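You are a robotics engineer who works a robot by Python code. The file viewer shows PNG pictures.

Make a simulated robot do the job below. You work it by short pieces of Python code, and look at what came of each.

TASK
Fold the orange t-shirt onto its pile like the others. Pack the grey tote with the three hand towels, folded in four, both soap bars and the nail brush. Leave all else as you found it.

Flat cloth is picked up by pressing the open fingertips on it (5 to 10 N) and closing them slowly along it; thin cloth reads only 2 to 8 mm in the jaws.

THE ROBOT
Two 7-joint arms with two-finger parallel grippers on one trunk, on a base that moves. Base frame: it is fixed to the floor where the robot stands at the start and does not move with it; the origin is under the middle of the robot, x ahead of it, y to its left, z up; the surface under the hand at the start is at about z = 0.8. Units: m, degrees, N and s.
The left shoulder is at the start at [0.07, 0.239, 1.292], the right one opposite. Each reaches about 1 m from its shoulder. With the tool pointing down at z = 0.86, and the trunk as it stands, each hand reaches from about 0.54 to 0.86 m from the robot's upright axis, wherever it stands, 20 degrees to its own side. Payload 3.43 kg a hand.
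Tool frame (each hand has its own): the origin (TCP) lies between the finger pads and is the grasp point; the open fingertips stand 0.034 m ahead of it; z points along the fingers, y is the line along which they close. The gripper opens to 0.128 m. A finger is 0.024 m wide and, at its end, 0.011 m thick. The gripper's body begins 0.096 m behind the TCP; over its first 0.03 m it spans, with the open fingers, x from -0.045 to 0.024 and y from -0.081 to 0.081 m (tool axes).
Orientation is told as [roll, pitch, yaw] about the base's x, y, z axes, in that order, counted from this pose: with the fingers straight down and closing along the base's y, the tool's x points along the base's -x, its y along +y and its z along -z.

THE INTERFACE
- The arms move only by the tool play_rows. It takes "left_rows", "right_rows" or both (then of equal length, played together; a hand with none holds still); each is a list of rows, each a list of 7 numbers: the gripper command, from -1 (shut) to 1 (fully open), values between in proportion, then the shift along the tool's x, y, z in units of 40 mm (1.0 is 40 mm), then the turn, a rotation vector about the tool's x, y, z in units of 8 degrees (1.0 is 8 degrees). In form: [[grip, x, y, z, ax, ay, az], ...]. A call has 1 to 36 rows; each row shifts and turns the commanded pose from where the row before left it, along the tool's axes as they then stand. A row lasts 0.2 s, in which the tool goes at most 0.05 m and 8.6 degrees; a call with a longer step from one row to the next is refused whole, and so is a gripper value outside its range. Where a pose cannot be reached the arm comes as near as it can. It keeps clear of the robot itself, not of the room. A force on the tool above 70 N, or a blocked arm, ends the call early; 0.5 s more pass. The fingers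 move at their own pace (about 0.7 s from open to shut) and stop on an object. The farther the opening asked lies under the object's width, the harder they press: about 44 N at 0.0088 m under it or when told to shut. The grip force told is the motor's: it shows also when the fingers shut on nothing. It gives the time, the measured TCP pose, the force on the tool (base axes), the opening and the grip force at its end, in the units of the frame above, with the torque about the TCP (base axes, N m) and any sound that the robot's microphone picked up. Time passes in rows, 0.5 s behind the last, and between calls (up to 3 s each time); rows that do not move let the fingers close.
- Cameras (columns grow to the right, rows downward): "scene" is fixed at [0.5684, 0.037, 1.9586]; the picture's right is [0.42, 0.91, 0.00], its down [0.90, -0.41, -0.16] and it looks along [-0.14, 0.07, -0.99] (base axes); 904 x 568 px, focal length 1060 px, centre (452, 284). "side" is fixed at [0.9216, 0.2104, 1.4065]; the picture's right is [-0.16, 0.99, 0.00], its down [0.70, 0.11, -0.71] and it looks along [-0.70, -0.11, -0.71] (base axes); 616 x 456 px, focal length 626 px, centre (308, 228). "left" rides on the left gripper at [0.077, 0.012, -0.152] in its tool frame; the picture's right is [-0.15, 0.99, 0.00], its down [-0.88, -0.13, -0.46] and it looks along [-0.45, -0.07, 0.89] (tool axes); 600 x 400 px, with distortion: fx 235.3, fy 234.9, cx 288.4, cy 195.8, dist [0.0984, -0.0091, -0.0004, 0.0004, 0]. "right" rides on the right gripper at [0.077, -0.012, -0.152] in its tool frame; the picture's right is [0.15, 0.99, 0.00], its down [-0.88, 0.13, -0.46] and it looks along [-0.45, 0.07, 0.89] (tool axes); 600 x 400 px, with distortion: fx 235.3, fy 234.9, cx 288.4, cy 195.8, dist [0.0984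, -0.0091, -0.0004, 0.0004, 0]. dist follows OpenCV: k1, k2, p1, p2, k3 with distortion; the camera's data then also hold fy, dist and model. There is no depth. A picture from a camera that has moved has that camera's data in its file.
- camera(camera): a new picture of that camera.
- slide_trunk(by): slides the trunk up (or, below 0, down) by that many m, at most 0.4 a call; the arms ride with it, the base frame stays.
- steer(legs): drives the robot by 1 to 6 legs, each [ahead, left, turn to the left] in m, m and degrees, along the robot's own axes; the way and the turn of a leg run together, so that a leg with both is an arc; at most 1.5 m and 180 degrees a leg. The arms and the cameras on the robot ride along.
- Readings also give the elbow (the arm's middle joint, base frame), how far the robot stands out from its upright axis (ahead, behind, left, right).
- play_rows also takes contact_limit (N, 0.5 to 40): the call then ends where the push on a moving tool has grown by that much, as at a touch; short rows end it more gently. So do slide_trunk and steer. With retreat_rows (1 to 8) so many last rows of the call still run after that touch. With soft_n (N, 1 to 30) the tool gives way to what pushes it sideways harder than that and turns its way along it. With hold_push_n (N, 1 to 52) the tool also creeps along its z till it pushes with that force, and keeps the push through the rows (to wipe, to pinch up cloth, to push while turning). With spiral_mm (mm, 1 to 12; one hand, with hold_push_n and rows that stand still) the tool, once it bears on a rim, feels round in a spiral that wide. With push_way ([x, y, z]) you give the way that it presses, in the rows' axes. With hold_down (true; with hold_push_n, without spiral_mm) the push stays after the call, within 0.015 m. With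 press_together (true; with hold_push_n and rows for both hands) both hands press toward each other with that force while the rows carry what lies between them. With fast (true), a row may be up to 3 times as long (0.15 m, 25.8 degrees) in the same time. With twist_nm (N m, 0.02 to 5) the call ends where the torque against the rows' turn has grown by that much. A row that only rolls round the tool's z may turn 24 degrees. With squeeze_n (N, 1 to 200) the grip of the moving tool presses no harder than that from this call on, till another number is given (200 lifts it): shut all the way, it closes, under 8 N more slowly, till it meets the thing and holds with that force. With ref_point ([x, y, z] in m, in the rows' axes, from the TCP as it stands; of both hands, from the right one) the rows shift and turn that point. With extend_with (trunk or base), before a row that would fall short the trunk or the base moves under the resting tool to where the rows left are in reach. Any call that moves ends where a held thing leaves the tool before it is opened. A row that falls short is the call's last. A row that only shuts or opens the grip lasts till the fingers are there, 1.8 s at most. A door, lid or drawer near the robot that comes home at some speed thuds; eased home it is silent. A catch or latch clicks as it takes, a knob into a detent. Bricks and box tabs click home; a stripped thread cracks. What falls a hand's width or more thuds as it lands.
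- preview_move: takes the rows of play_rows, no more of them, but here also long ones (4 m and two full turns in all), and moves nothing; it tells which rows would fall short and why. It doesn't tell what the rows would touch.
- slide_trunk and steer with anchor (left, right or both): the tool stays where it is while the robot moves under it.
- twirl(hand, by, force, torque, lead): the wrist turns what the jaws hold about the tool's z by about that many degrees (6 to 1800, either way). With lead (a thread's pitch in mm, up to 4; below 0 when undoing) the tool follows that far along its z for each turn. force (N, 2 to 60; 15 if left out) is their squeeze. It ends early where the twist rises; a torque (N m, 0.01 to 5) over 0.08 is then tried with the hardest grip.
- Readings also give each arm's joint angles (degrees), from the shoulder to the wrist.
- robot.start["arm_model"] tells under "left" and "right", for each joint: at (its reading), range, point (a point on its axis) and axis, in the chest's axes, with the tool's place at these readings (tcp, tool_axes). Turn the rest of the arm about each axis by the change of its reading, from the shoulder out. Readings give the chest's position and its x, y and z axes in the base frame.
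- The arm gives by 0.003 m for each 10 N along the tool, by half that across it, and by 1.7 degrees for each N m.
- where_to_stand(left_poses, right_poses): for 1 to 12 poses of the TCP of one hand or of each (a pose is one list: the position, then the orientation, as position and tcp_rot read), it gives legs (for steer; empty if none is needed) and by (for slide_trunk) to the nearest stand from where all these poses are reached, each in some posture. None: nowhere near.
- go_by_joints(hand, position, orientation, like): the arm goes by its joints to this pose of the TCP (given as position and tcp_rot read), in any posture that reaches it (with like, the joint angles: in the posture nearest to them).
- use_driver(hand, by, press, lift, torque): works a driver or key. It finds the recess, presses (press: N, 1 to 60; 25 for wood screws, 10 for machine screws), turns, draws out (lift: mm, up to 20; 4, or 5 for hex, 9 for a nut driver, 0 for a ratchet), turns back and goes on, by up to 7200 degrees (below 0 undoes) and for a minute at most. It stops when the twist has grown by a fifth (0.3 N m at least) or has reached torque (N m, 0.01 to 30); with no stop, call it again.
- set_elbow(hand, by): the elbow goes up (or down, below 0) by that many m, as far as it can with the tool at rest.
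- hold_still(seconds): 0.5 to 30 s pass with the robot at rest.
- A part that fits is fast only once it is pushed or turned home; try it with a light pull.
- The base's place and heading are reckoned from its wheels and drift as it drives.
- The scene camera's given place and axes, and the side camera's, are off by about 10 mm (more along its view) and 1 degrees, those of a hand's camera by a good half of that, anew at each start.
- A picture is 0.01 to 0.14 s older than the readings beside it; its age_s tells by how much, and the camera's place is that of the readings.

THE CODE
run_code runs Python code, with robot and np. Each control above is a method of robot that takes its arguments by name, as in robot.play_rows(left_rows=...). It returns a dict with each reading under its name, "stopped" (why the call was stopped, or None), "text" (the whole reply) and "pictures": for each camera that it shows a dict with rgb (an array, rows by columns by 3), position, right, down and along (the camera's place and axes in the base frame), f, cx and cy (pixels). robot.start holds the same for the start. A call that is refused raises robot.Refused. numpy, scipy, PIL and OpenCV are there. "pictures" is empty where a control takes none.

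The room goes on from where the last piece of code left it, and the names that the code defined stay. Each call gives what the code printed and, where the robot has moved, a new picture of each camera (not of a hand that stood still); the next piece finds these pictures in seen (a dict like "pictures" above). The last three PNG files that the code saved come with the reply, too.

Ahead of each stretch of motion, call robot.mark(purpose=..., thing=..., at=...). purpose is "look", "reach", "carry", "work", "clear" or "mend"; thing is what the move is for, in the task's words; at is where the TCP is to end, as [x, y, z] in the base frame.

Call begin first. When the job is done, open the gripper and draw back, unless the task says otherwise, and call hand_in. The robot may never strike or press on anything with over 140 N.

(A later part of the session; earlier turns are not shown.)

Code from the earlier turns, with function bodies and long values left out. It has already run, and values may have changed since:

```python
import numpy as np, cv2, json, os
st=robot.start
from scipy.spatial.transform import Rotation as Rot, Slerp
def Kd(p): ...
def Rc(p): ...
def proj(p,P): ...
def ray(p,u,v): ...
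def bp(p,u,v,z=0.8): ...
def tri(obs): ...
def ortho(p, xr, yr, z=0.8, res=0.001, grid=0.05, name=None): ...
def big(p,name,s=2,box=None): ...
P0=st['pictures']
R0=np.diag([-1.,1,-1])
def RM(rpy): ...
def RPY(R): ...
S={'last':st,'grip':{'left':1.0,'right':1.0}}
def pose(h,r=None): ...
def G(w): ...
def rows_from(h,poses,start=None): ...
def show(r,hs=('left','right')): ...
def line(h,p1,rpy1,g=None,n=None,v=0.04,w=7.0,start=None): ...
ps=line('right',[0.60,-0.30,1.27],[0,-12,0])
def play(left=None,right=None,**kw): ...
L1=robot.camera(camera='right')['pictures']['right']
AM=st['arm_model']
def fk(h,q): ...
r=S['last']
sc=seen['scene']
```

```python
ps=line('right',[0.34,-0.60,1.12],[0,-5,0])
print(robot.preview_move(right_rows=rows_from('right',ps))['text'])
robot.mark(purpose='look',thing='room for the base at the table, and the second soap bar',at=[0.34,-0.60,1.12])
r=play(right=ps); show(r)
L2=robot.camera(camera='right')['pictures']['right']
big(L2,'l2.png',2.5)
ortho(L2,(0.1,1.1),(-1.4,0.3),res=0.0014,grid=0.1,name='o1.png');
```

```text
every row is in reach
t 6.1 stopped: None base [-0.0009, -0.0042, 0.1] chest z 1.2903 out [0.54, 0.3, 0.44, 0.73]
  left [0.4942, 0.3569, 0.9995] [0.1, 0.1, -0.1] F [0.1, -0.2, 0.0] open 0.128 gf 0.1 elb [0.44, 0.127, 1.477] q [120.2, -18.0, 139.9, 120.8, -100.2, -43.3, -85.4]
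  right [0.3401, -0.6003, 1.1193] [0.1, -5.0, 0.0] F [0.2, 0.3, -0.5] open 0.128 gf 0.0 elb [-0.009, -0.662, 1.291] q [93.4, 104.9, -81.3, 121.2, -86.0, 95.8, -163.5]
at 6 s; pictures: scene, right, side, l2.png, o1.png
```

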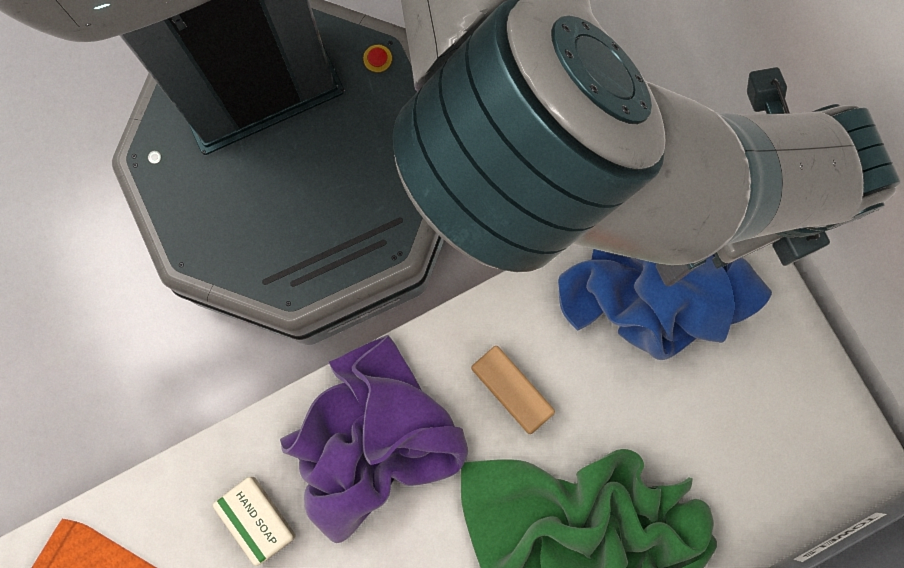

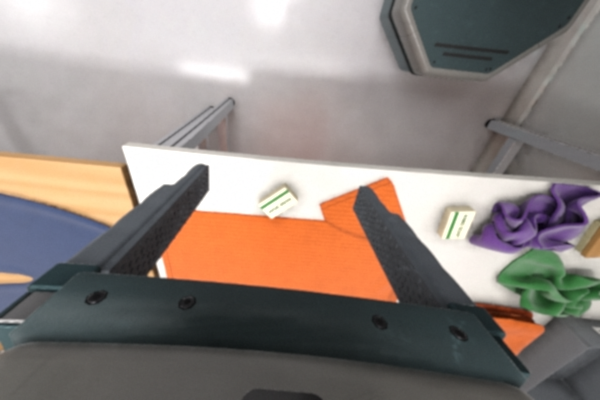

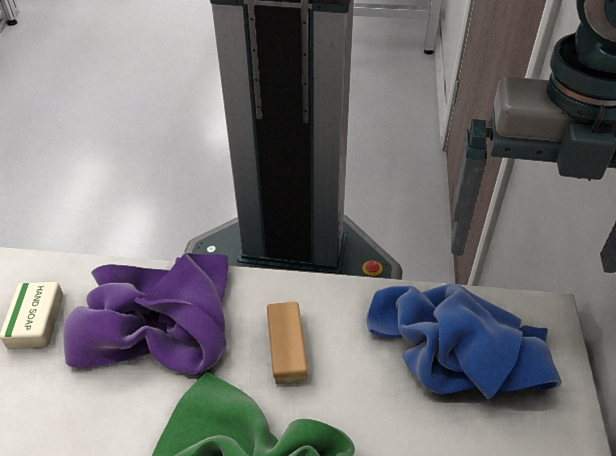

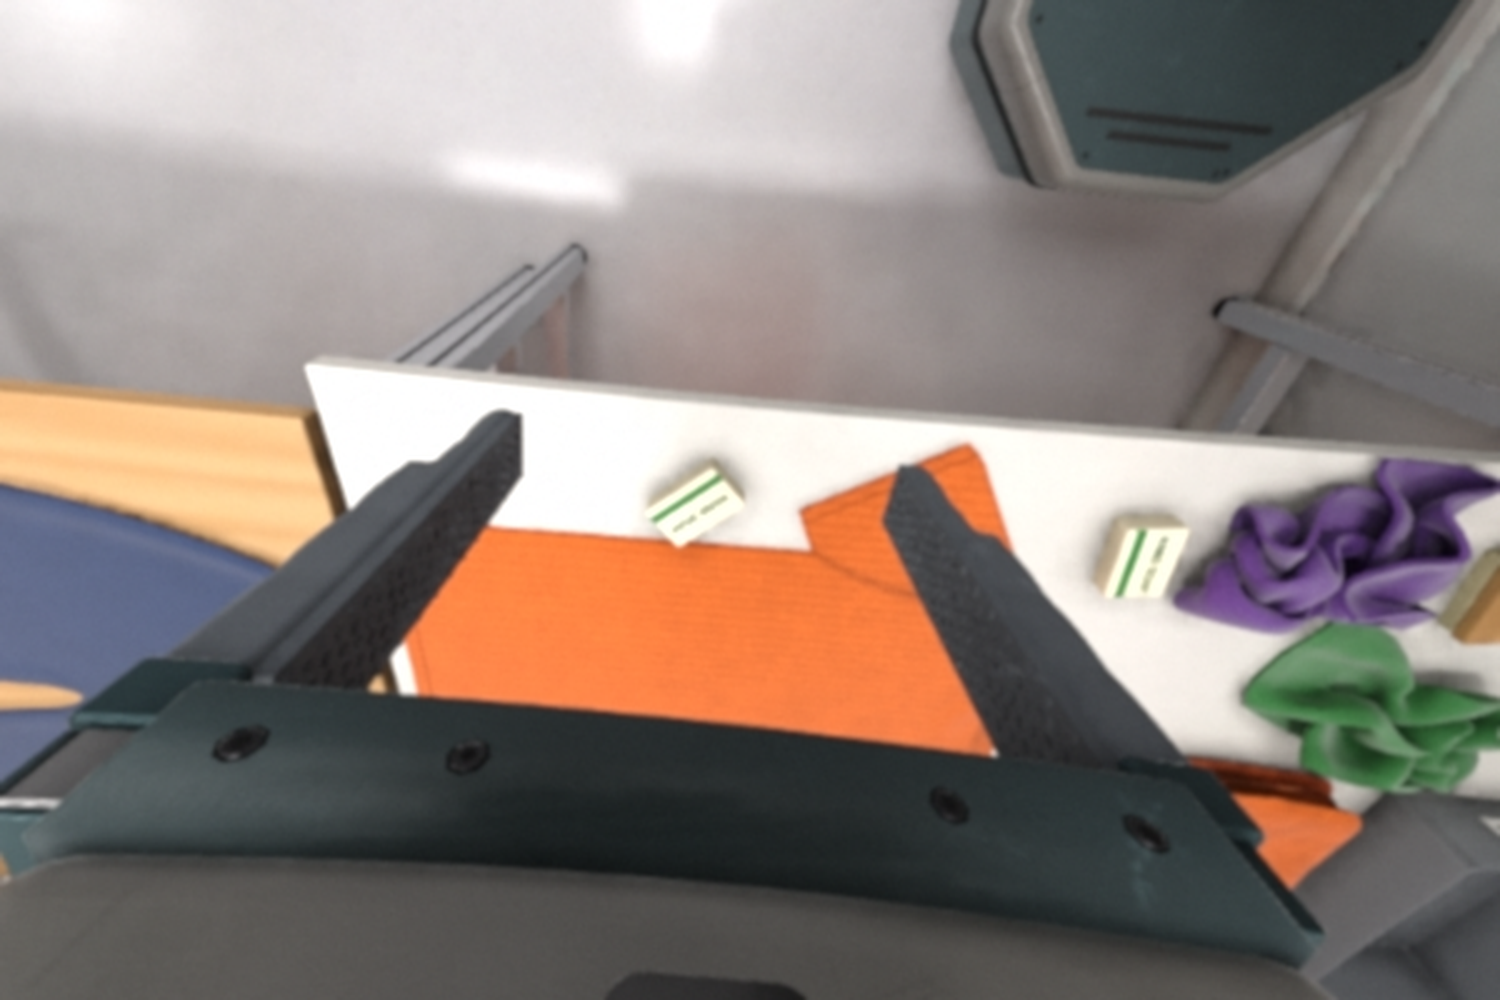

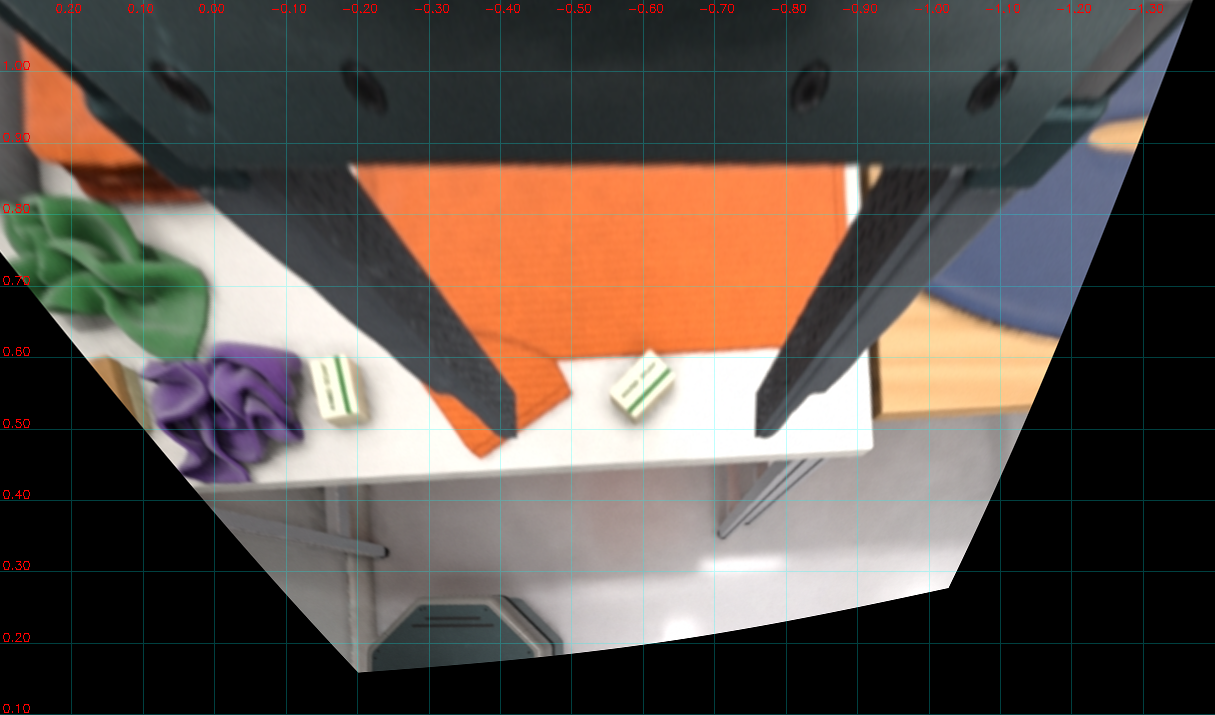

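```python
print('legs',bp(L2,231,101,0),bp(L2,488,124,0))
print('table corner',bp(L2,123,146),bp(L2,600,187))
R_0=P0['right']; sd=seen['side']
# sleeve tip: start right (71,46), L2 (388,178.5), scene (64,518)
print('sleeve tip',tri([(R_0,71,46),(L2,388,178.5)]),bp(sc,64,518))
print('armpit',tri([(R_0,15,136),(L1,211,32),(L2,325,220)]))
print('collar near',tri([(R_0,219,240),(L1,331,127)]))
for n,uv in dict(farhem=(104,193),fararmpit=(231,205),farcuffA=(228,214),farcuffB=(264,231),farsh=(295,202),collarF=(321,174),collarN=(331,127),nearsh=(317,66),neararmpit=(211,32)).items():
    print(n,bp(L1,*uv).round(3))
print('cuffN',bp(L2,320,204),bp(L2,388,178.5))
# column front: bottom corners
print('column',tri([(sc,205,150),(sd,240,258)]),tri([(sc,341,92),(sd,343,268)]))
big(L2,'a.png',6,(100,70,330,240))
big(L2,'b.png',6,(420,60,600,260))
```

```text
legs [ 0.5274 -0.8778  0.    ] [0.4656 0.4085 0.    ]
table corner [ 0.4737 -0.9183  0.8   ] [0.4232 0.0358 0.8   ]
sleeve tip (array([ 0.4613, -0.369 ,  0.8009]), [0.00015587694558443724, 0.0001558769455843835]) [ 0.4567 -0.3685  0.8   ]
armpit (array([ 0.5965, -0.4778,  0.8005]), [0.00024894770861248934, 0.0023140144828918815, 0.002180319903750584])
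collar near (array([ 0.7543, -0.1817,  0.801 ]), [0.00040453520900450416, 0.00040453520900443895])
farhem [ 1.115 -0.866  0.8  ]
fararmpit [ 1.097 -0.453  0.8  ]
farcuffA [ 1.146 -0.464  0.8  ]
farcuffB [ 1.219 -0.326  0.8  ]
farsh [ 1.042 -0.231  0.8  ]
collarF [ 0.909 -0.171  0.8  ]
collarN [ 0.754 -0.182  0.8  ]
nearsh [ 0.622 -0.251  0.8  ]
neararmpit [ 0.598 -0.48   0.8  ]
cuffN [ 0.5502 -0.4986  0.8   ] [ 0.4618 -0.3685  0.8   ]
column (array([-0.0365, -0.1155,  0.3124]), [0.0066729610526212796, 0.006672961052621255]) (array([-0.0278,  0.1255,  0.3301]), [0.010892699773789975, 0.01089269977378996])
at 6 s; pictures: a.png, b.png
```

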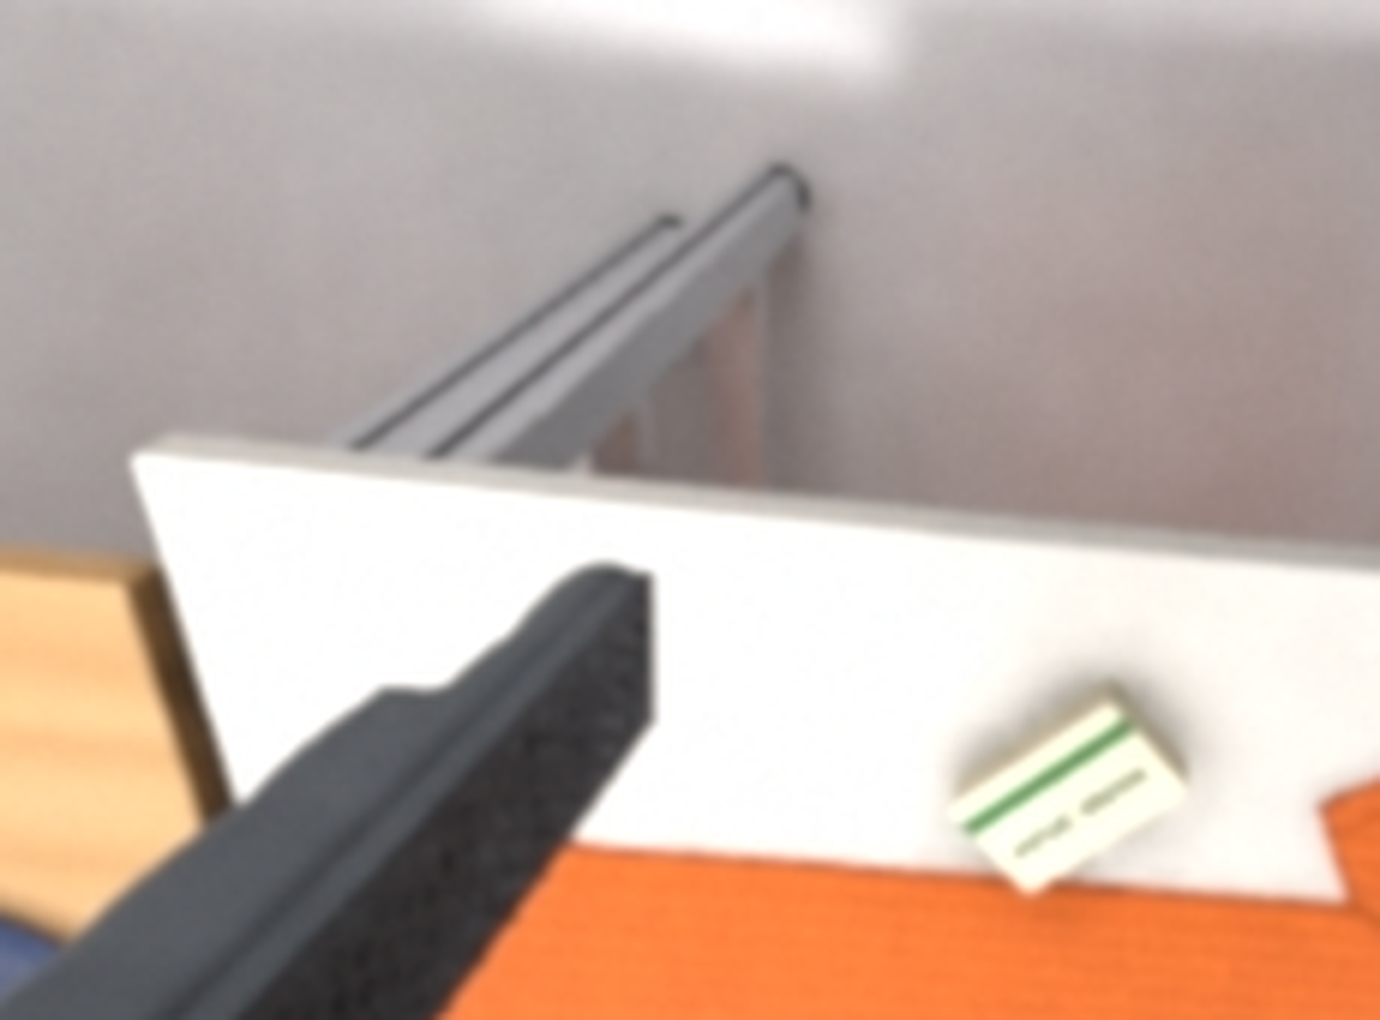

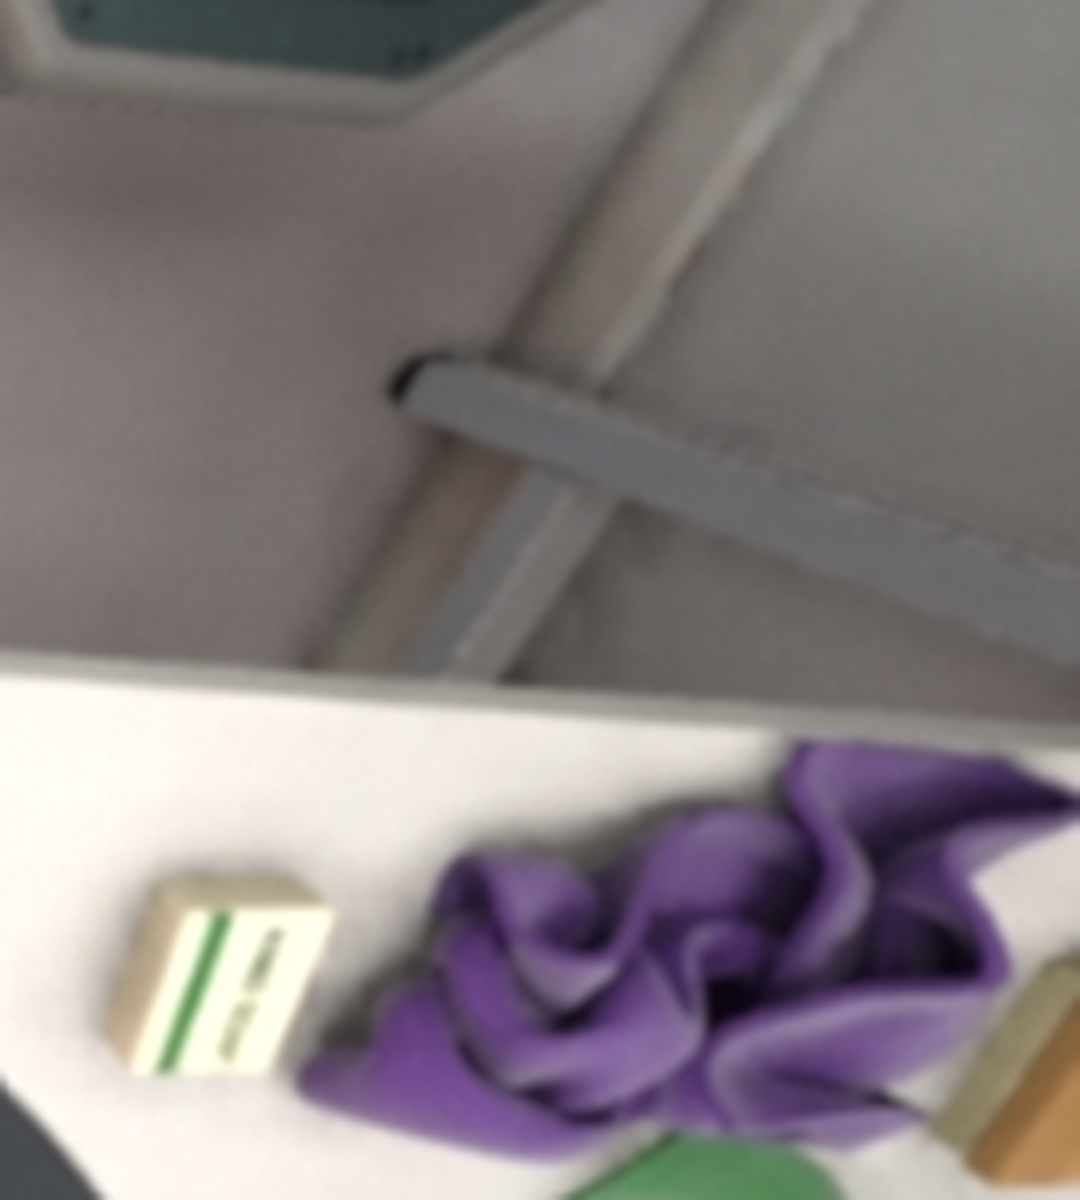

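```python
from scipy.optimize import least_squares
RNG=np.array(AM['left']['range'])
def Rz(a): return Rot.from_euler('z',a,degrees=True).as_matrix()
QN=np.array([95,35,-95,90,-90,85,-100.])
def ik(h,p,R,base,cz=1.292,seed=QN,wq=0.002,m=4):
    B=Rz(base[2]); c=np.array([base[0],base[1],cz])+B@np.array([0.0065,0.004,0])
    pl=B.T@(np.array(p)-c)+np.array([-0.003,0,0.004]); Rl=B.T@R
    def f(q):
        a,A,_,_=fk(h,q)
        return np.r_[(a-pl)*100,Rot.from_matrix(A@Rl.T).as_rotvec()*20,(q-seed)*wq]
    s=least_squares(f,np.clip(seed,RNG[:,0]+m+1,RNG[:,1]-m-1),bounds=(RNG[:,0]+m,RNG[:,1]-m),max_nfev=80)
    a,A,pts,_=fk(h,s.x)
    return s.x,np.linalg.norm(a-pl),np.degrees(Rot.from_matrix(A@Rl.T).magnitude()),B@pts[3]+c
def chk(h,p,rpy,base,cz=1.292,seed=QN,tag=''):
    q,e,ea,el=ik(h,p,RM(rpy),base,cz,seed)
    print(tag,h,np.round(p,3),rpy,'q',q.round(0),'err %.3f %.1f'%(e,ea),'elb',el.round(2)); return q
SO=np.array([0.8315,-0.1765]); SA=2.8
def sh(u,v,z=0.834):
    a=np.radians(SA); return np.array([SO[0]+u*np.cos(a)-v*np.sin(a),SO[1]+u*np.sin(a)+v*np.cos(a),z])
for base,cz in (((0.15,-0.5,2.8),1.29),((0.22,-0.5,2.8),1.29),((0.32,-0.5,2.8),1.29)):
    print(base,cz)
    for yaw in (0,):
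        chk('left',sh(-0.335,-0.21),[0,0,yaw],base,cz,tag='near pick')
        chk('right',sh(-0.23,-0.65),[0,0,yaw],base,cz,tag='near pick')
        chk('left',sh(0.055,-0.21),[0,20,yaw],base,cz,tag='near place')
        chk('right',sh(-0.05,-0.65),[0,20,yaw],base,cz,tag='near place')
        chk('left',sh(0.325,-0.21),[0,-20,yaw],base,cz,tag='far pick')
        chk('right',sh(0.225,-0.65),[0,-10,yaw],base,cz,tag='far pick')
        chk('left',sh(-0.08,-0.21),[0,-45,yaw],base,cz,tag='far place')
        chk('right',sh(0.03,-0.65),[0,-45,yaw],base,cz,tag='far place')
```

```text
(0.15, -0.5, 2.8) 1.29
near pick left [ 0.507 -0.403  0.834] [0, 0, 0] q [  68.   26. -107.  129. -123.   83.  -75.] err 0.000 0.0 elb [ 0.57 -0.08  1.13]
near pick right [ 0.634 -0.837  0.834] [0, 0, 0] q [  76.   63. -110.  116. -111.   65. -118.] err 0.000 0.0 elb [ 0.46 -1.09  1.23]
near place left [ 0.897 -0.384  0.834] [0, 20, 0] q [  73.   -8.  -93.   10.  -88.   87. -165.] err 0.018 6.0 elb [ 0.61 -0.32  1.17]
near place right [ 0.813 -0.828  0.834] [0, 20, 0] q [  74.   35.  -98.   57.  -84.   87. -156.] err 0.000 0.0 elb [ 0.6  -0.94  1.18]
far pick left [ 1.166 -0.37   0.834] [0, -20, 0] q [  72.   -5.  -91.   10. -103.   35. -161.] err 0.092 17.7 elb [ 0.61 -0.31  1.16]
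far pick right [ 1.088 -0.815  0.834] [0, -10, 0] q [  74.   16.  -98.   19.  -90.   51. -168.] err 0.040 11.8 elb [ 0.64 -0.8   1.17]
far place left [ 0.762 -0.39   0.834] [0, -45, 0] q [  90.    9. -143.  110. -160.   67.  -43.] err 0.000 0.4 elb [ 0.63 -0.18  1.27]
far place right [ 0.893 -0.824  0.834] [0, -45, 0] q [  63.   52.  -96.   93. -160.   45.  -99.] err 0.000 0.0 elb [ 0.51 -1.03  1.16]
(0.22, -0.5, 2.8) 1.29
near pick left [ 0.507 -0.403  0.834] [0, 0, 0] q [  62.   25. -108.  138. -129.   90.  -65.] err 0.000 0.0 elb [ 0.62 -0.09  1.09]
near pick right [ 0.634 -0.837  0.834] [0, 0, 0] q [  74.   68. -112.  127. -119.   66. -110.] err 0.000 0.0 elb [ 0.5  -1.11  1.23]
near place left [ 0.897 -0.384  0.834] [0, 20, 0] q [  73.    4.  -96.   39.  -85.   90. -148.] err 0.000 0.0 elb [ 0.69 -0.23  1.16]
near place right [ 0.813 -0.828  0.834] [0, 20, 0] q [  74.   45. -101.   78.  -84.   83. -145.] err 0.000 0.0 elb [ 0.63 -0.99  1.2 ]
far pick left [ 1.166 -0.37   0.834] [0, -20, 0] q [  72.   -6.  -92.   10. -101.   43. -162.] err 0.045 10.2 elb [ 0.68 -0.31  1.16]
far pick right [ 1.088 -0.815  0.834] [0, -10, 0] q [  74.   20.  -96.   26.  -90.   59. -168.] err 0.008 3.0 elb [ 0.7  -0.83  1.17]
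far place left [ 0.762 -0.39   0.834] [0, -45, 0] q [  88.    8. -143.  120. -160.   79.  -39.] err 0.002 2.0 elb [ 0.7  -0.19  1.25]
far place right [ 0.893 -0.824  0.834] [0, -45, 0] q [  21.   47.  -37.  106. -160.   59. -133.] err 0.001 1.6 elb [ 0.45 -1.02  1.01]
(0.32, -0.5, 2.8) 1.29
near pick left [ 0.507 -0.403  0.834] [0, 0, 0] q [  60.   13. -119.  140. -129.   93.  -49.] err 0.024 6.3 elb [ 0.73 -0.16  1.07]
near pick right [ 0.634 -0.837  0.834] [0, 0, 0] q [  68.   74. -116.  140. -132.   67. -101.] err 0.001 0.3 elb [ 0.55 -1.13  1.22]
near place left [ 0.897 -0.384  0.834] [0, 20, 0] q [  73.   18.  -99.   74.  -85.   84. -127.] err 0.000 0.0 elb [ 0.77 -0.13  1.17]
near place right [ 0.813 -0.828  0.834] [0, 20, 0] q [  75.   54. -106.   99.  -88.   78. -133.] err 0.000 0.0 elb [ 0.68 -1.05  1.21]
far pick left [ 1.166 -0.37   0.834] [0, -20, 0] q [  75.    3. -102.   35. -101.   54. -144.] err 0.000 0.0 elb [ 0.79 -0.24  1.17]
far pick right [ 1.088 -0.815  0.834] [0, -10, 0] q [  76.   37. -101.   65.  -98.   60. -146.] err 0.000 0.0 elb [ 0.76 -0.95  1.2 ]
far place left [ 0.762 -0.39   0.834] [0, -45, 0] q [  82.    5. -143.  131. -160.   96.  -33.] err 0.005 3.6 elb [ 0.8  -0.21  1.21]
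far place right [ 0.893 -0.824  0.834] [0, -45, 0] q [  -5.   27.   -0.  120. -160.   69. -165.] err 0.004 3.7 elb [ 0.41 -0.92  0.91]
at 6 s; pictures: none, as the robot has not moved
```

```python
def steer(legs,**kw):
    r=robot.steer(legs=legs,**kw); S['last']=r; return r
def cam(c): return robot.camera(camera=c)['pictures'][c]
robot.mark(purpose='reach',thing='orange t-shirt',at=[0.60,-0.82,1.03])
r=play(right=line('right',[0.42,-0.335,1.03],[0,0,0])); show(r)
r=steer([[0.158,-0.50,2.7]]); show(r); print(r['text'][:300])
A=cam('right');B=cam('left')
ortho(A,(0.4,1.1),(-1.1,-0.1),name='o1.png'); ortho(B,(0.4,1.1),(-0.6,0.5),name='o2.png');
```

```text
t 8.7 stopped: None base [-0.0009, -0.0042, 0.1] chest z 1.2915 out [0.54, 0.3, 0.44, 0.7]
  left [0.4943, 0.357, 0.9992] [0.1, 0.1, 0.0] F [-0.2, -0.2, 0.3] open 0.128 gf 0.1 elb [0.44, 0.127, 1.479] q [120.2, -18.0, 140.1, 121.1, -99.9, -43.2, -85.7]
  right [0.4218, -0.3344, 1.03] [0.0, 0.0, 0.0] F [0.0, -0.2, 0.1] open 0.128 gf 0.1 elb [0.252, -0.628, 1.279] q [85.7, 69.2, -89.5, 135.5, -93.8, 88.6, -113.6]
t 12.3 stopped: None base [0.1576, -0.4837, 2.4] chest z 1.2915 out [0.54, 0.3, 0.44, 0.7]
  left [0.6385, -0.1117, 0.9997] [0.1, 0.1, 2.2] F [0.1, -0.4, -0.3] open 0.128 gf 0.0 elb [0.593, -0.343, 1.479] q [120.2, -18.1, 140.1, 121.1, -99.9, -43.2, -85.7]
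  right [0.5932, -0.8053, 1.0297] [0.1, 0.0, 2.2] F [-0.1, 0.5, 0.0] open 0.128 gf 0.1 elb [0.435, -1.105, 1.278] q [85.7, 69.2, -89.5, 135.5, -93.8, 88.6, -113.6]
t: 12.3
left_position: [0.6385, -0.1117, 0.9997]
left_tcp_rot: [0.1, 0.1, 2.2]
left_contact_force: [0.1, -0.4, -0.3]
left_ft_torque: [0.06, 0.01, 0.01]
left_opening: 0.128
left_finger_force: 0.0
left_joint angles: [120.2, -18.1, 140.1, 121.1, -99.9, -43.2, -85.7]
left_elbow: [0.593, -0.343, 1.479]
r
at 12 s; pictures: scene, right, left, side, o1.png, o2.png
```

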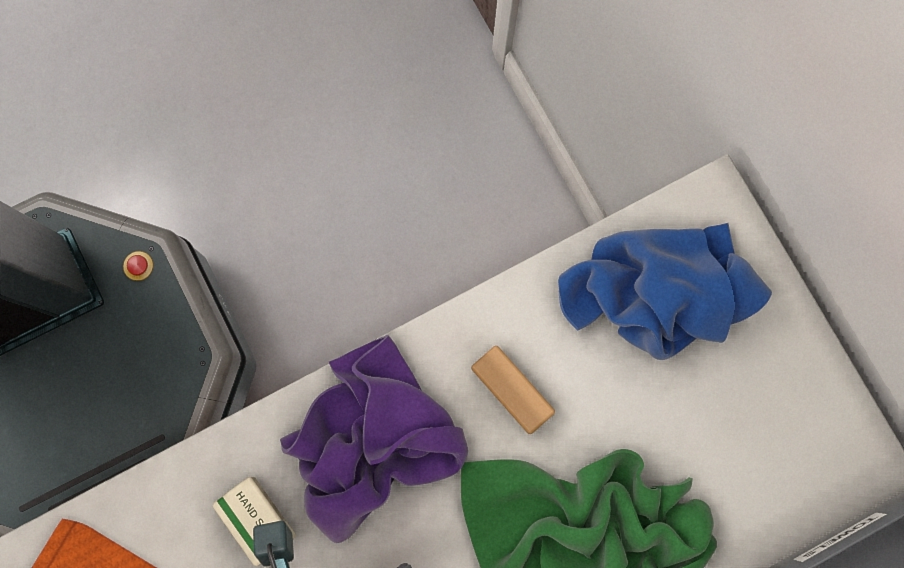

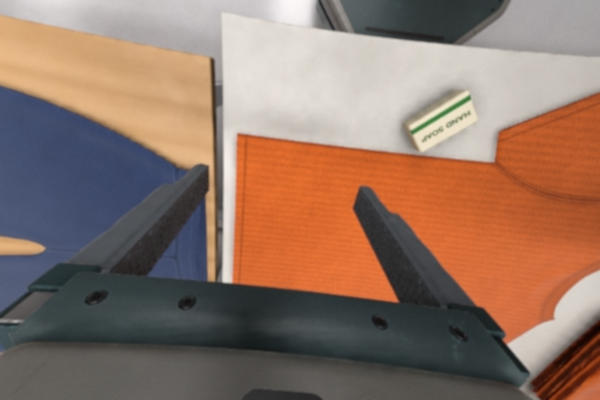

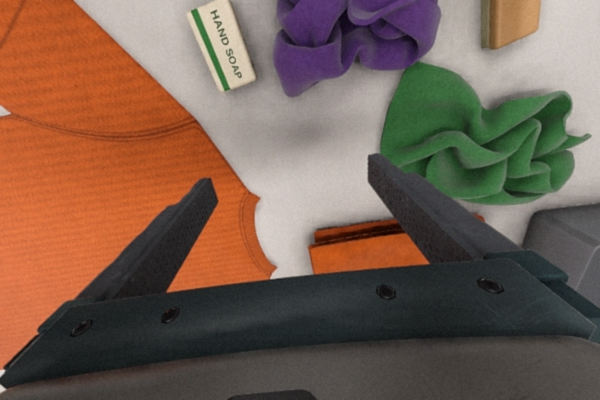

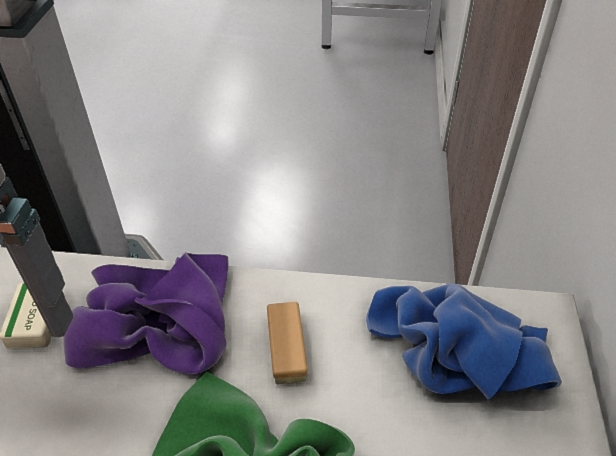

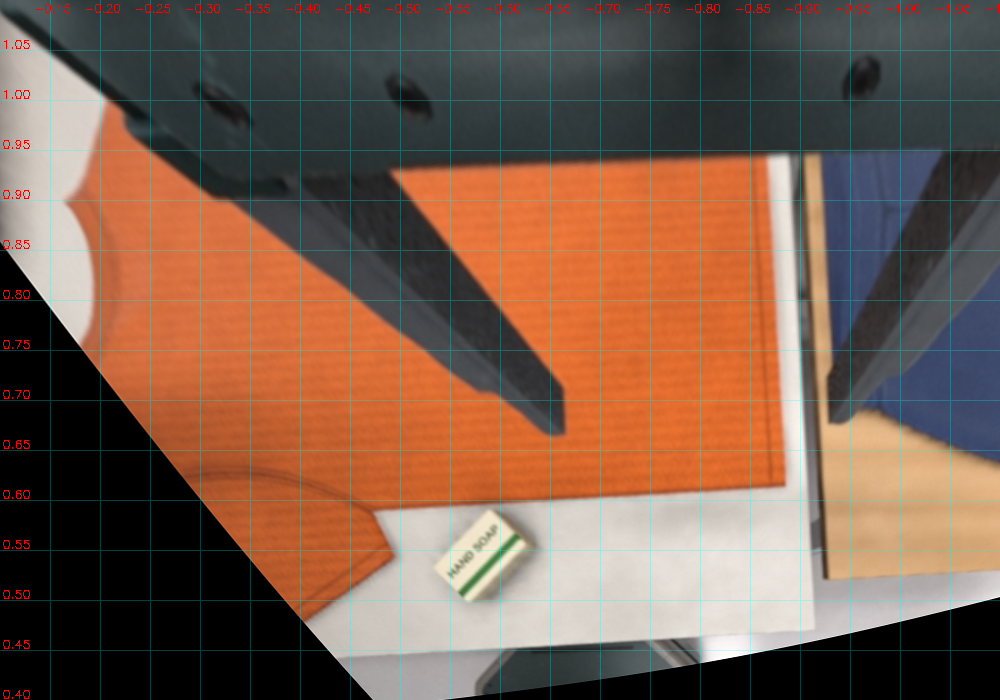

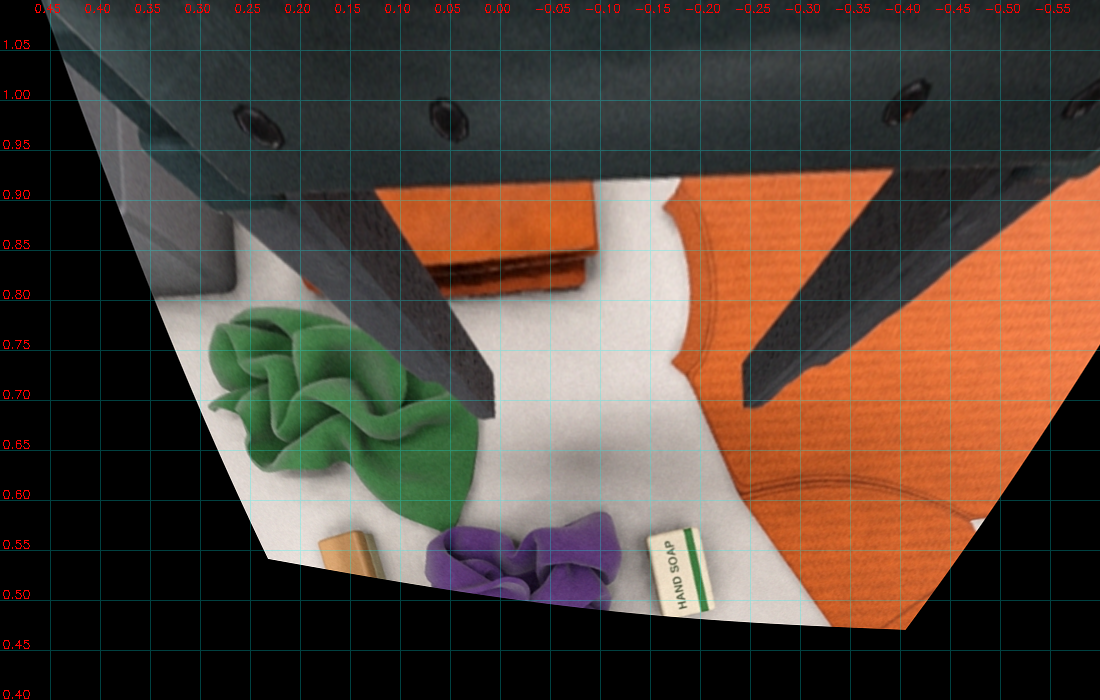

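```python
def world(h,q,r=None):
    r=r or S['last']; B=np.array(r['chest axes']).T; c=np.array(r['chest position'])
    a,A,pts,_=fk(h,q); return B@a+c,B@A,pts@B.T+c
r=S['last']; base=r['robot x, y, heading']; q0=np.array(r['left_joint angles'])
print(r['chest position'],r['chest axes'])
for seed in (QN,[120,-18,140,121,-100,-43,-86],[85,30,-90,120,90,-90,80]):
    q1=chk('left',[0.53,-0.39,1.03],[0,0,2.8],base,seed=np.array(seed,float))
    for s in np.linspace(0,1,7):
        p,R,pts=world('left',q0+(q1-q0)*s); print('   ',p.round(2),'z',R[:,2].round(2),'elb',pts[3].round(2),'wr',pts[5].round(2))
# what the present branch can reach
for p,rpy,b in ((sh(-0.335,-0.21),[0,0,0],base),(sh(0.055,-0.21),[0,10,0],base),(sh(0.325,-0.21),[0,-20,0],(0.32,-0.49,2.8)),(sh(-0.08,-0.21),[0,-25,0],(0.32,-0.49,2.8))):
    chk('left',p,rpy,b,seed=q0)
```

```text
[0.1632, -0.4892, 1.2915] [[0.9992, 0.0396, -0.0037], [-0.0396, 0.9992, 0.002], [0.0038, -0.0019, 1.0]]
 left [ 0.53 -0.39  1.03] [0, 0, 2.8] q [ 91.  26. -96. 138. -93.  85. -67.] err 0.000 0.0 elb [ 0.61 -0.06  1.3 ]
    [ 0.63 -0.11  1.  ] z [ 0.  0. -1.] elb [ 0.59 -0.35  1.48] wr [ 0.63 -0.11  1.24]
    [0.48 0.21 1.23] z [-0.21  0.75 -0.63] elb [ 0.61 -0.28  1.47] wr [0.53 0.03 1.38]
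    [0.24 0.19 1.57] z [-0.68  0.71  0.16] elb [ 0.61 -0.23  1.46] wr [0.41 0.03 1.53]
    [ 0.18 -0.14  1.79] z [-0.76 -0.12  0.64] elb [ 0.62 -0.19  1.44] wr [ 0.36 -0.11  1.63]
    [ 0.33 -0.5   1.69] z [-0.31 -0.9   0.3 ] elb [ 0.62 -0.16  1.4 ] wr [ 0.4  -0.29  1.62]
    [ 0.51 -0.6   1.35] z [ 0.09 -0.83 -0.55] elb [ 0.62 -0.12  1.35] wr [ 0.48 -0.4   1.48]
    [ 0.53 -0.4   1.03] z [-0.  0. -1.] elb [ 0.61 -0.07  1.3 ] wr [ 0.53 -0.4   1.27]
 left [ 0.53 -0.39  1.03] [0, 0, 2.8] q [ 121.  -19.  143.  140.  -93.  -74. -104.] err 0.125 34.8 elb [ 0.59 -0.34  1.48]
    [ 0.63 -0.11  1.  ] z [ 0.  0. -1.] elb [ 0.59 -0.35  1.48] wr [ 0.63 -0.11  1.24]
    [ 0.61 -0.14  1.  ] z [-0.02 -0.1  -0.99] elb [ 0.59 -0.35  1.48] wr [ 0.62 -0.12  1.23]
    [ 0.59 -0.17  1.  ] z [-0.04 -0.21 -0.98] elb [ 0.59 -0.35  1.48] wr [ 0.6  -0.12  1.23]
    [ 0.57 -0.2   1.  ] z [-0.05 -0.31 -0.95] elb [ 0.59 -0.35  1.48] wr [ 0.58 -0.12  1.23]
    [ 0.55 -0.22  1.01] z [-0.04 -0.4  -0.92] elb [ 0.59 -0.35  1.48] wr [ 0.56 -0.13  1.23]
    [ 0.54 -0.25  1.02] z [-0.03 -0.49 -0.87] elb [ 0.59 -0.35  1.48] wr [ 0.55 -0.14  1.23]
    [ 0.53 -0.28  1.03] z [-0.01 -0.57 -0.82] elb [ 0.59 -0.35  1.48] wr [ 0.53 -0.14  1.23]
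 left [ 0.53 -0.39  1.03] [0, 0, 2.8] q [ 85.  26. -90. 138.  86. -92. 112.] err 0.000 0.0 elb [ 0.61 -0.06  1.26]
    [ 0.63 -0.11  1.  ] z [ 0.  0. -1.] elb [ 0.59 -0.35  1.48] wr [ 0.63 -0.11  1.24]
    [0.6  0.16 1.18] z [ 0.31  0.54 -0.78] elb [ 0.61 -0.28  1.46] wr [0.53 0.03 1.37]
    [0.48 0.26 1.51] z [ 0.28  0.96 -0.01] elb [ 0.62 -0.23  1.44] wr [0.42 0.03 1.52]
    [0.43 0.03 1.81] z [0.23 0.51 0.83] elb [ 0.63 -0.19  1.42] wr [ 0.37 -0.09  1.62]
    [ 0.54 -0.37  1.79] z [ 0.52 -0.44  0.74] elb [ 0.63 -0.15  1.38] wr [ 0.42 -0.26  1.61]
    [ 0.64 -0.55  1.4 ] z [ 0.62 -0.71 -0.33] elb [ 0.63 -0.12  1.32] wr [ 0.49 -0.39  1.48]
    [ 0.53 -0.4   1.03] z [-0.  0. -1.] elb [ 0.61 -0.07  1.26] wr [ 0.53 -0.4   1.27]
 left [ 0.507 -0.403  0.834] [0, 0, 0] q [  87.  -19.  143.  132.  -66.  -86. -124.] err 0.138 36.2 elb [ 0.63 -0.34  1.25]
 left [ 0.897 -0.384  0.834] [0, 10, 0] q [  80.  -19.  143.   21. -142.  -74.    4.] err 0.000 0.0 elb [ 0.62 -0.34  1.2 ]
 left [ 1.166 -0.37   0.834] [0, -20, 0] q [  80.  -19.  143.   25. -141.  -43.    1.] err 0.005 1.4 elb [ 0.79 -0.34  1.2 ]
 left [ 0.762 -0.39   0.834] [0, -25, 0] q [  86.  -19.  143.  125.  -50.  -94. -133.] err 0.127 34.9 elb [ 0.79 -0.34  1.24]
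at 12 s; pictures: none, as the robot has not moved
```

```python
QL=np.array([85,26,-90,120,88,-88,80.])
robot.mark(purpose='reach',thing='orange t-shirt',at=[0.55,-0.38,1.02])
try:
    r=robot.go_by_joints(hand='left',position=[0.55,-0.38,1.02],orientation=[0,0,2.8],like=[85,26,-90,135,86,-90,108]); S['last']=r; show(r); print(r['text'][:200])
except robot.Refused as e: print('refused',e)
```

```text
refused it found no way there; nothing moved
at 12 s; pictures: scene, side
```

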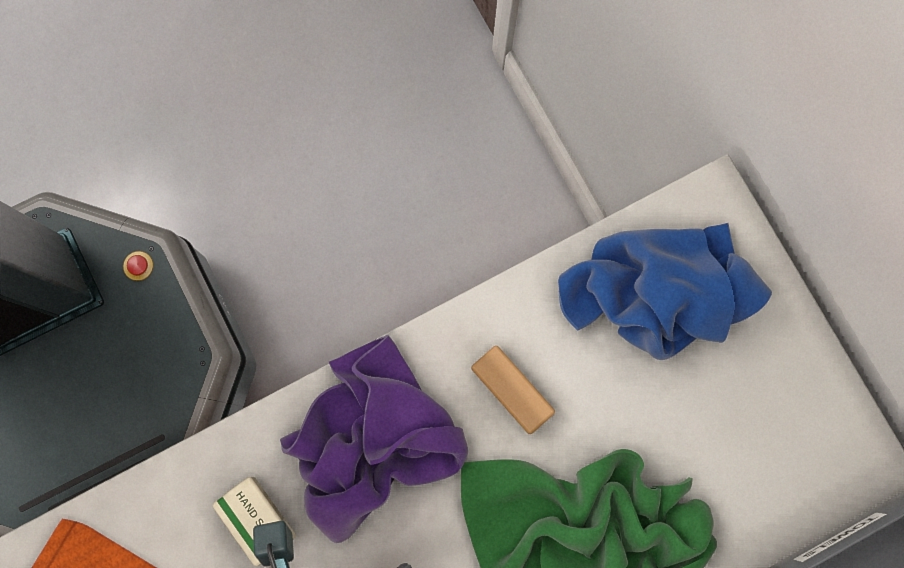

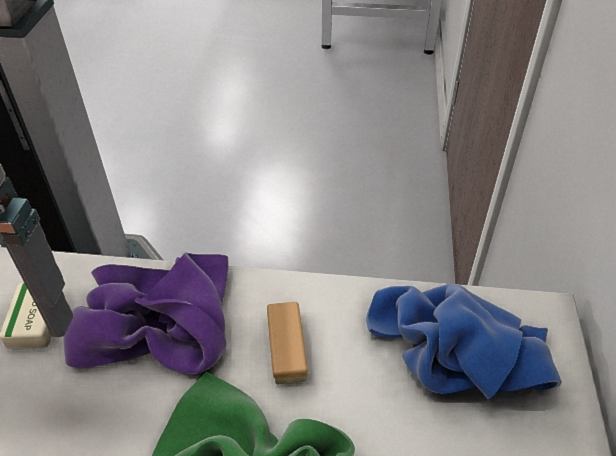

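```python
from scipy.optimize import minimize
r=S['last']; q0=np.array(r['left_joint angles'])
q1=chk('left',[0.55,-0.38,1.02],[0,0,2.8],base,seed=np.array([85,26,-90,135,86,-90,108.]))
def seg(qa,qb,n=9):
    W=[world('left',qa+(qb-qa)*s) for s in np.linspace(0,1,n)]
    P=np.array([w[0] for w in W]); a,b=P[0],P[-1]; d=b-a
    t=np.clip((P-a)@d/max(d@d,1e-9),0,1); dev=np.linalg.norm(P-(a+t[:,None]*d),axis=1).max()
    sink=min(a[2],b[2])-P[:,2].min(); E=np.array([w[2][3] for w in W]); Wr=np.array([w[2][5] for w in W])
    return dev,sink,P,E,Wr
def cost(qm):
    c=0
    for qa,qb in ((q0,qm),(qm,q1)):
        dev,sink,P,E,Wr=seg(qa,qb,7)
        c+=20*max(0,dev-0.14)+40*max(0,sink-0.01)+40*max(0,0.99-P[:,2].min())+40*max(0,P[:,0].max()-1.08)+40*max(0,1.0-E[:,2].min())+40*max(0,1.05-Wr[:,2].min())+np.linalg.norm(np.diff(P,axis=0),axis=1).sum()
    return c
best=[]
for q3,q4 in ((30,30),(60,50),(0,40)):
    x0=np.array([70,5,q3,q4,-20,-70,0.])
    s=minimize(cost,x0,method='Powell',bounds=list(zip(RNG[:,0]+6,RNG[:,1]-6)),options=dict(maxfev=900))
    best.append((s.fun,s.x)); p,R,pts=world('left',s.x)
    print(round(s.fun,3),s.x.round(0),p.round(3),RPY(R).round(0),[np.round(seg(a,b)[:2],3) for a,b in ((q0,s.x),(s.x,q1))])
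```

```text
left [ 0.55 -0.38  1.02] [0, 0, 2.8] q [ 85.  28. -91. 136.  85. -91. 108.] err 0.000 0.0 elb [ 0.6  -0.05  1.26]
3.992 [ 110.   12.   74.   22.    0. -109. -166.] [ 0.949 -0.163  1.531] [  81.    7. -159.] [array([0.215, 0.   ]), array([0.177, 0.   ])]
4.333 [ 109.   -3.   64.   38.   10. -109. -166.] [ 0.955 -0.281  1.574] [  81.   15. -160.] [array([0.256, 0.   ]), array([0.146, 0.   ])]
4.726 [ 111.   36.   27.   17.   29. -109.   17.] [0.864 0.101 1.49 ] [-66.  -7.  40.] [array([0.153, 0.   ]), array([0.26, 0.  ])]
at 12 s; pictures: none, as the robot has not moved
```

```python
rng=np.random.default_rng(0); C=[]
for i in range(2500):
    qm=np.array([rng.uniform(45,95),rng.uniform(-15,40),rng.uniform(0,60),rng.uniform(8,70),rng.uniform(-70,30),rng.uniform(-110,-20),0.])
    p,R,pts=world('left',qm)
    if p[2]<0.98 or p[2]>1.3 or p[0]>1.1: continue
    C.append((cost(qm),qm))
C.sort(key=lambda t:t[0])
for c,qm in C[:3]:
    s=minimize(cost,qm,method='Nelder-Mead',options=dict(maxfev=500))
    p,R,pts=world('left',s.x)
    print(round(c,2),round(s.fun,3),s.x.round(0),p.round(3),RPY(R).round(0),'elb',pts[3].round(2),[np.round(seg(a,b)[:2],3) for a,b in ((q0,s.x),(s.x,q1))])
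```

```text
5.35 1.35 [  70.  -31.   52.   34.   27. -226.   -0.] [ 0.763 -0.291  1.178] [ -93.    3. -137.] elb [ 0.59 -0.43  1.18] [array([0.141, 0.   ]), array([0.138, 0.   ])]
5.59 1.409 [  86.  -33.   80.  120. -110. -206.    0.] [ 0.669 -0.333  1.388] [ 130.   65. -135.] elb [ 0.6  -0.44  1.27] [array([0.079, 0.   ]), array([0.139, 0.   ])]
5.7 3.308 [  89.    8.   83.   18.   28. -142.    0.] [ 0.845 -0.221  1.337] [-102.  -17.  -23.] elb [ 0.63 -0.14  1.29] [array([0.227, 0.   ]), array([0.157, 0.   ])]
at 12 s; pictures: none, as the robot has not moved
```

```python
for X in ([0.925,0.02,1.06],[0.935,0.02,1.06],[0.91,0.02,1.06]):
    qa=chk('left',X,[0,0,2.8],base,seed=np.array([100,-5,130,30,-130,-75,-20.]))
    for Y in (X,[0.90,-0.05,1.06],[0.85,-0.12,1.05]):
        qb=chk('left',Y,[0,0,2.8],base,seed=np.array([88,25,-80,35,82,-88,20.]),tag='    ')
        d=seg(qa,qb,15); print('       ',np.round(d[:2],3),d[2].min(0),d[2].max(0))
ps=line('left',[0.93,0.02,1.06],[0,0,2.8])
print(robot.preview_move(left_rows=rows_from('left',ps))['text'])
```

```text
left [0.925 0.02  1.06 ] [0, 0, 2.8] q [ 101.    6.  130.   35. -131.  -77.  -32.] err 0.000 0.0 elb [ 0.63 -0.15  1.35]
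     left [0.925 0.02  1.06 ] [0, 0, 2.8] q [ 88.  33. -81.  35.  83. -93.   2.] err 0.000 0.0 elb [ 0.59 -0.01  1.29]
        [0.332 0.   ] [0.9206 0.0083 1.0616] [1.0161 0.1947 1.3548]
     left [ 0.9  -0.05  1.06] [0, 0, 2.8] q [ 87.  38. -81.  57.  84. -94.  19.] err 0.000 0.0 elb [0.57 0.01 1.28]
        [0.413 0.   ] [ 0.8964 -0.0611  1.0615] [1.0088 0.2497 1.4353]
     left [ 0.85 -0.12  1.05] [0, 0, 2.8] q [ 85.  42. -82.  78.  85. -94.  36.] err 0.000 0.0 elb [0.55 0.04 1.27]
        [0.486 0.   ] [ 0.8462 -0.131   1.0516] [0.9911 0.2939 1.511 ]
 left [0.935 0.02  1.06 ] [0, 0, 2.8] q [  99.    8.  130.   28. -131.  -80.  -29.] err 0.000 0.0 elb [ 0.63 -0.13  1.34]
     left [0.935 0.02  1.06 ] [0, 0, 2.8] q [ 88.  30. -81.  28.  82. -93.  -2.] err 0.000 0.0 elb [ 0.6  -0.04  1.29]
        [0.259 0.   ] [0.9315 0.0088 1.0615] [1.0125 0.1544 1.2864]
     left [ 0.9  -0.05  1.06] [0, 0, 2.8] q [ 87.  38. -81.  57.  84. -94.  19.] err 0.000 0.0 elb [0.57 0.01 1.28]
        [0.38 0.  ] [ 0.8964 -0.0611  1.0615] [1.0043 0.2428 1.3987]
     left [ 0.85 -0.12  1.05] [0, 0, 2.8] q [ 85.  42. -82.  78.  85. -94.  36.] err 0.000 0.0 elb [0.55 0.04 1.27]
        [0.455 0.   ] [ 0.8462 -0.131   1.0516] [0.99   0.2901 1.4779]
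 left [0.91 0.02 1.06] [0, 0, 2.8] q [ 103.    4.  131.   44. -131.  -74.  -36.] err 0.000 0.0 elb [ 0.63 -0.17  1.37]
     left [0.91 0.02 1.06] [0, 0, 2.8] q [ 87.  37. -81.  44.  83. -94.   7.] err 0.000 0.0 elb [0.57 0.01 1.28]
        [0.41 0.  ] [0.9029 0.007  1.0616] [1.012  0.2384 1.4308]
     left [ 0.9  -0.05  1.06] [0, 0, 2.8] q [ 87.  38. -81.  57.  84. -94.  19.] err 0.000 0.0 elb [0.57 0.01 1.28]
        [0.452 0.   ] [ 0.8878 -0.0611  1.0615] [1.0127 0.2613 1.4807]
     left [ 0.85 -0.12  1.05] [0, 0, 2.8] q [ 85.  42. -82.  78.  85. -94.  36.] err 0.000 0.0 elb [0.55 0.04 1.27]
        [0.521 0.   ] [ 0.8462 -0.131   1.0516] [0.9912 0.3036 1.5487]
every row is in reach
at 12 s; pictures: scene, side
```

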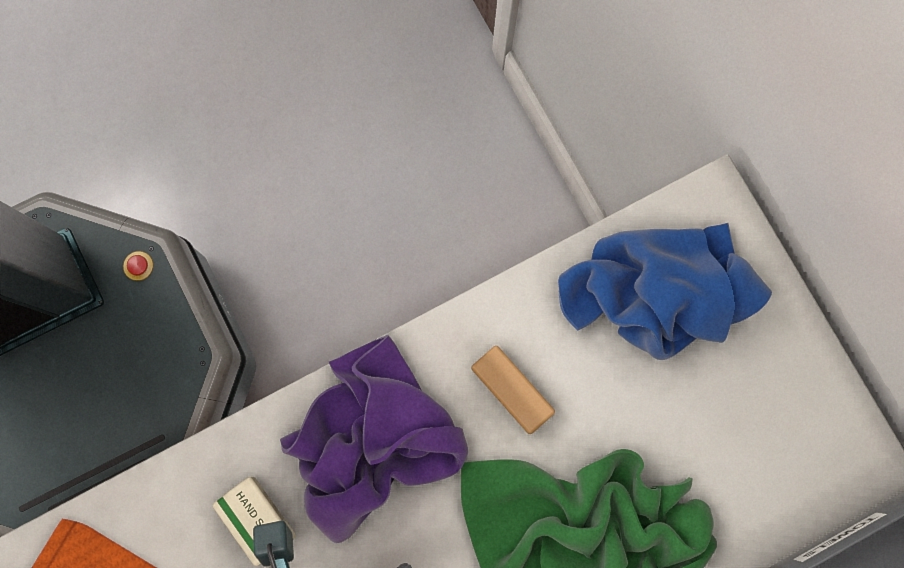

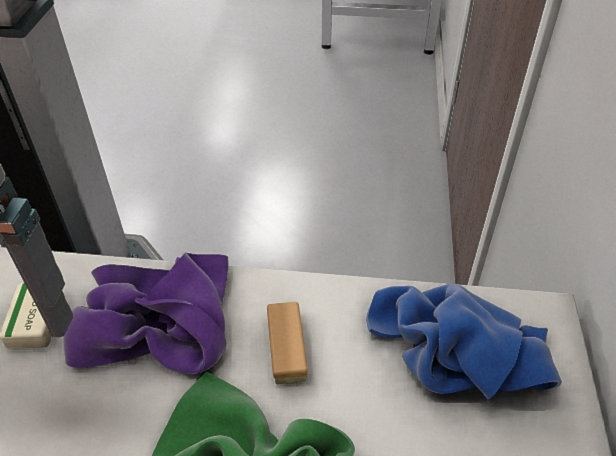

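```python
robot.mark(purpose='look',thing='the pile of folded t-shirts',at=[0.93,0.02,1.06])
r=play(left=ps); show(r)
PL=cam('left'); big(PL,'a.png',2.5)
ortho(PL,(0.72,1.3),(-0.3,0.5),z=0.845,res=0.0008,name='o1.png');
```

```text
t 15.6 stopped: None base [0.1576, -0.4837, 2.4] chest z 1.2913 out [0.84, 0.3, 0.56, 0.7]
  left [0.9284, 0.022, 1.0599] [0.0, 0.1, 2.7] F [0.1, -0.7, 0.0] open 0.128 gf 0.1 elb [0.636, -0.152, 1.334] q [97.9, 6.4, 119.8, 32.0, -120.4, -81.2, -33.4]
  right [0.5931, -0.8041, 1.0302] [0.0, 0.0, 2.3] F [-0.6, 0.3, -0.5] open 0.128 gf 0.0 elb [0.435, -1.105, 1.278] q [85.7, 69.3, -89.5, 135.6, -93.8, 88.6, -113.6]
at 16 s; pictures: scene, left, side, a.png, o1.png
```

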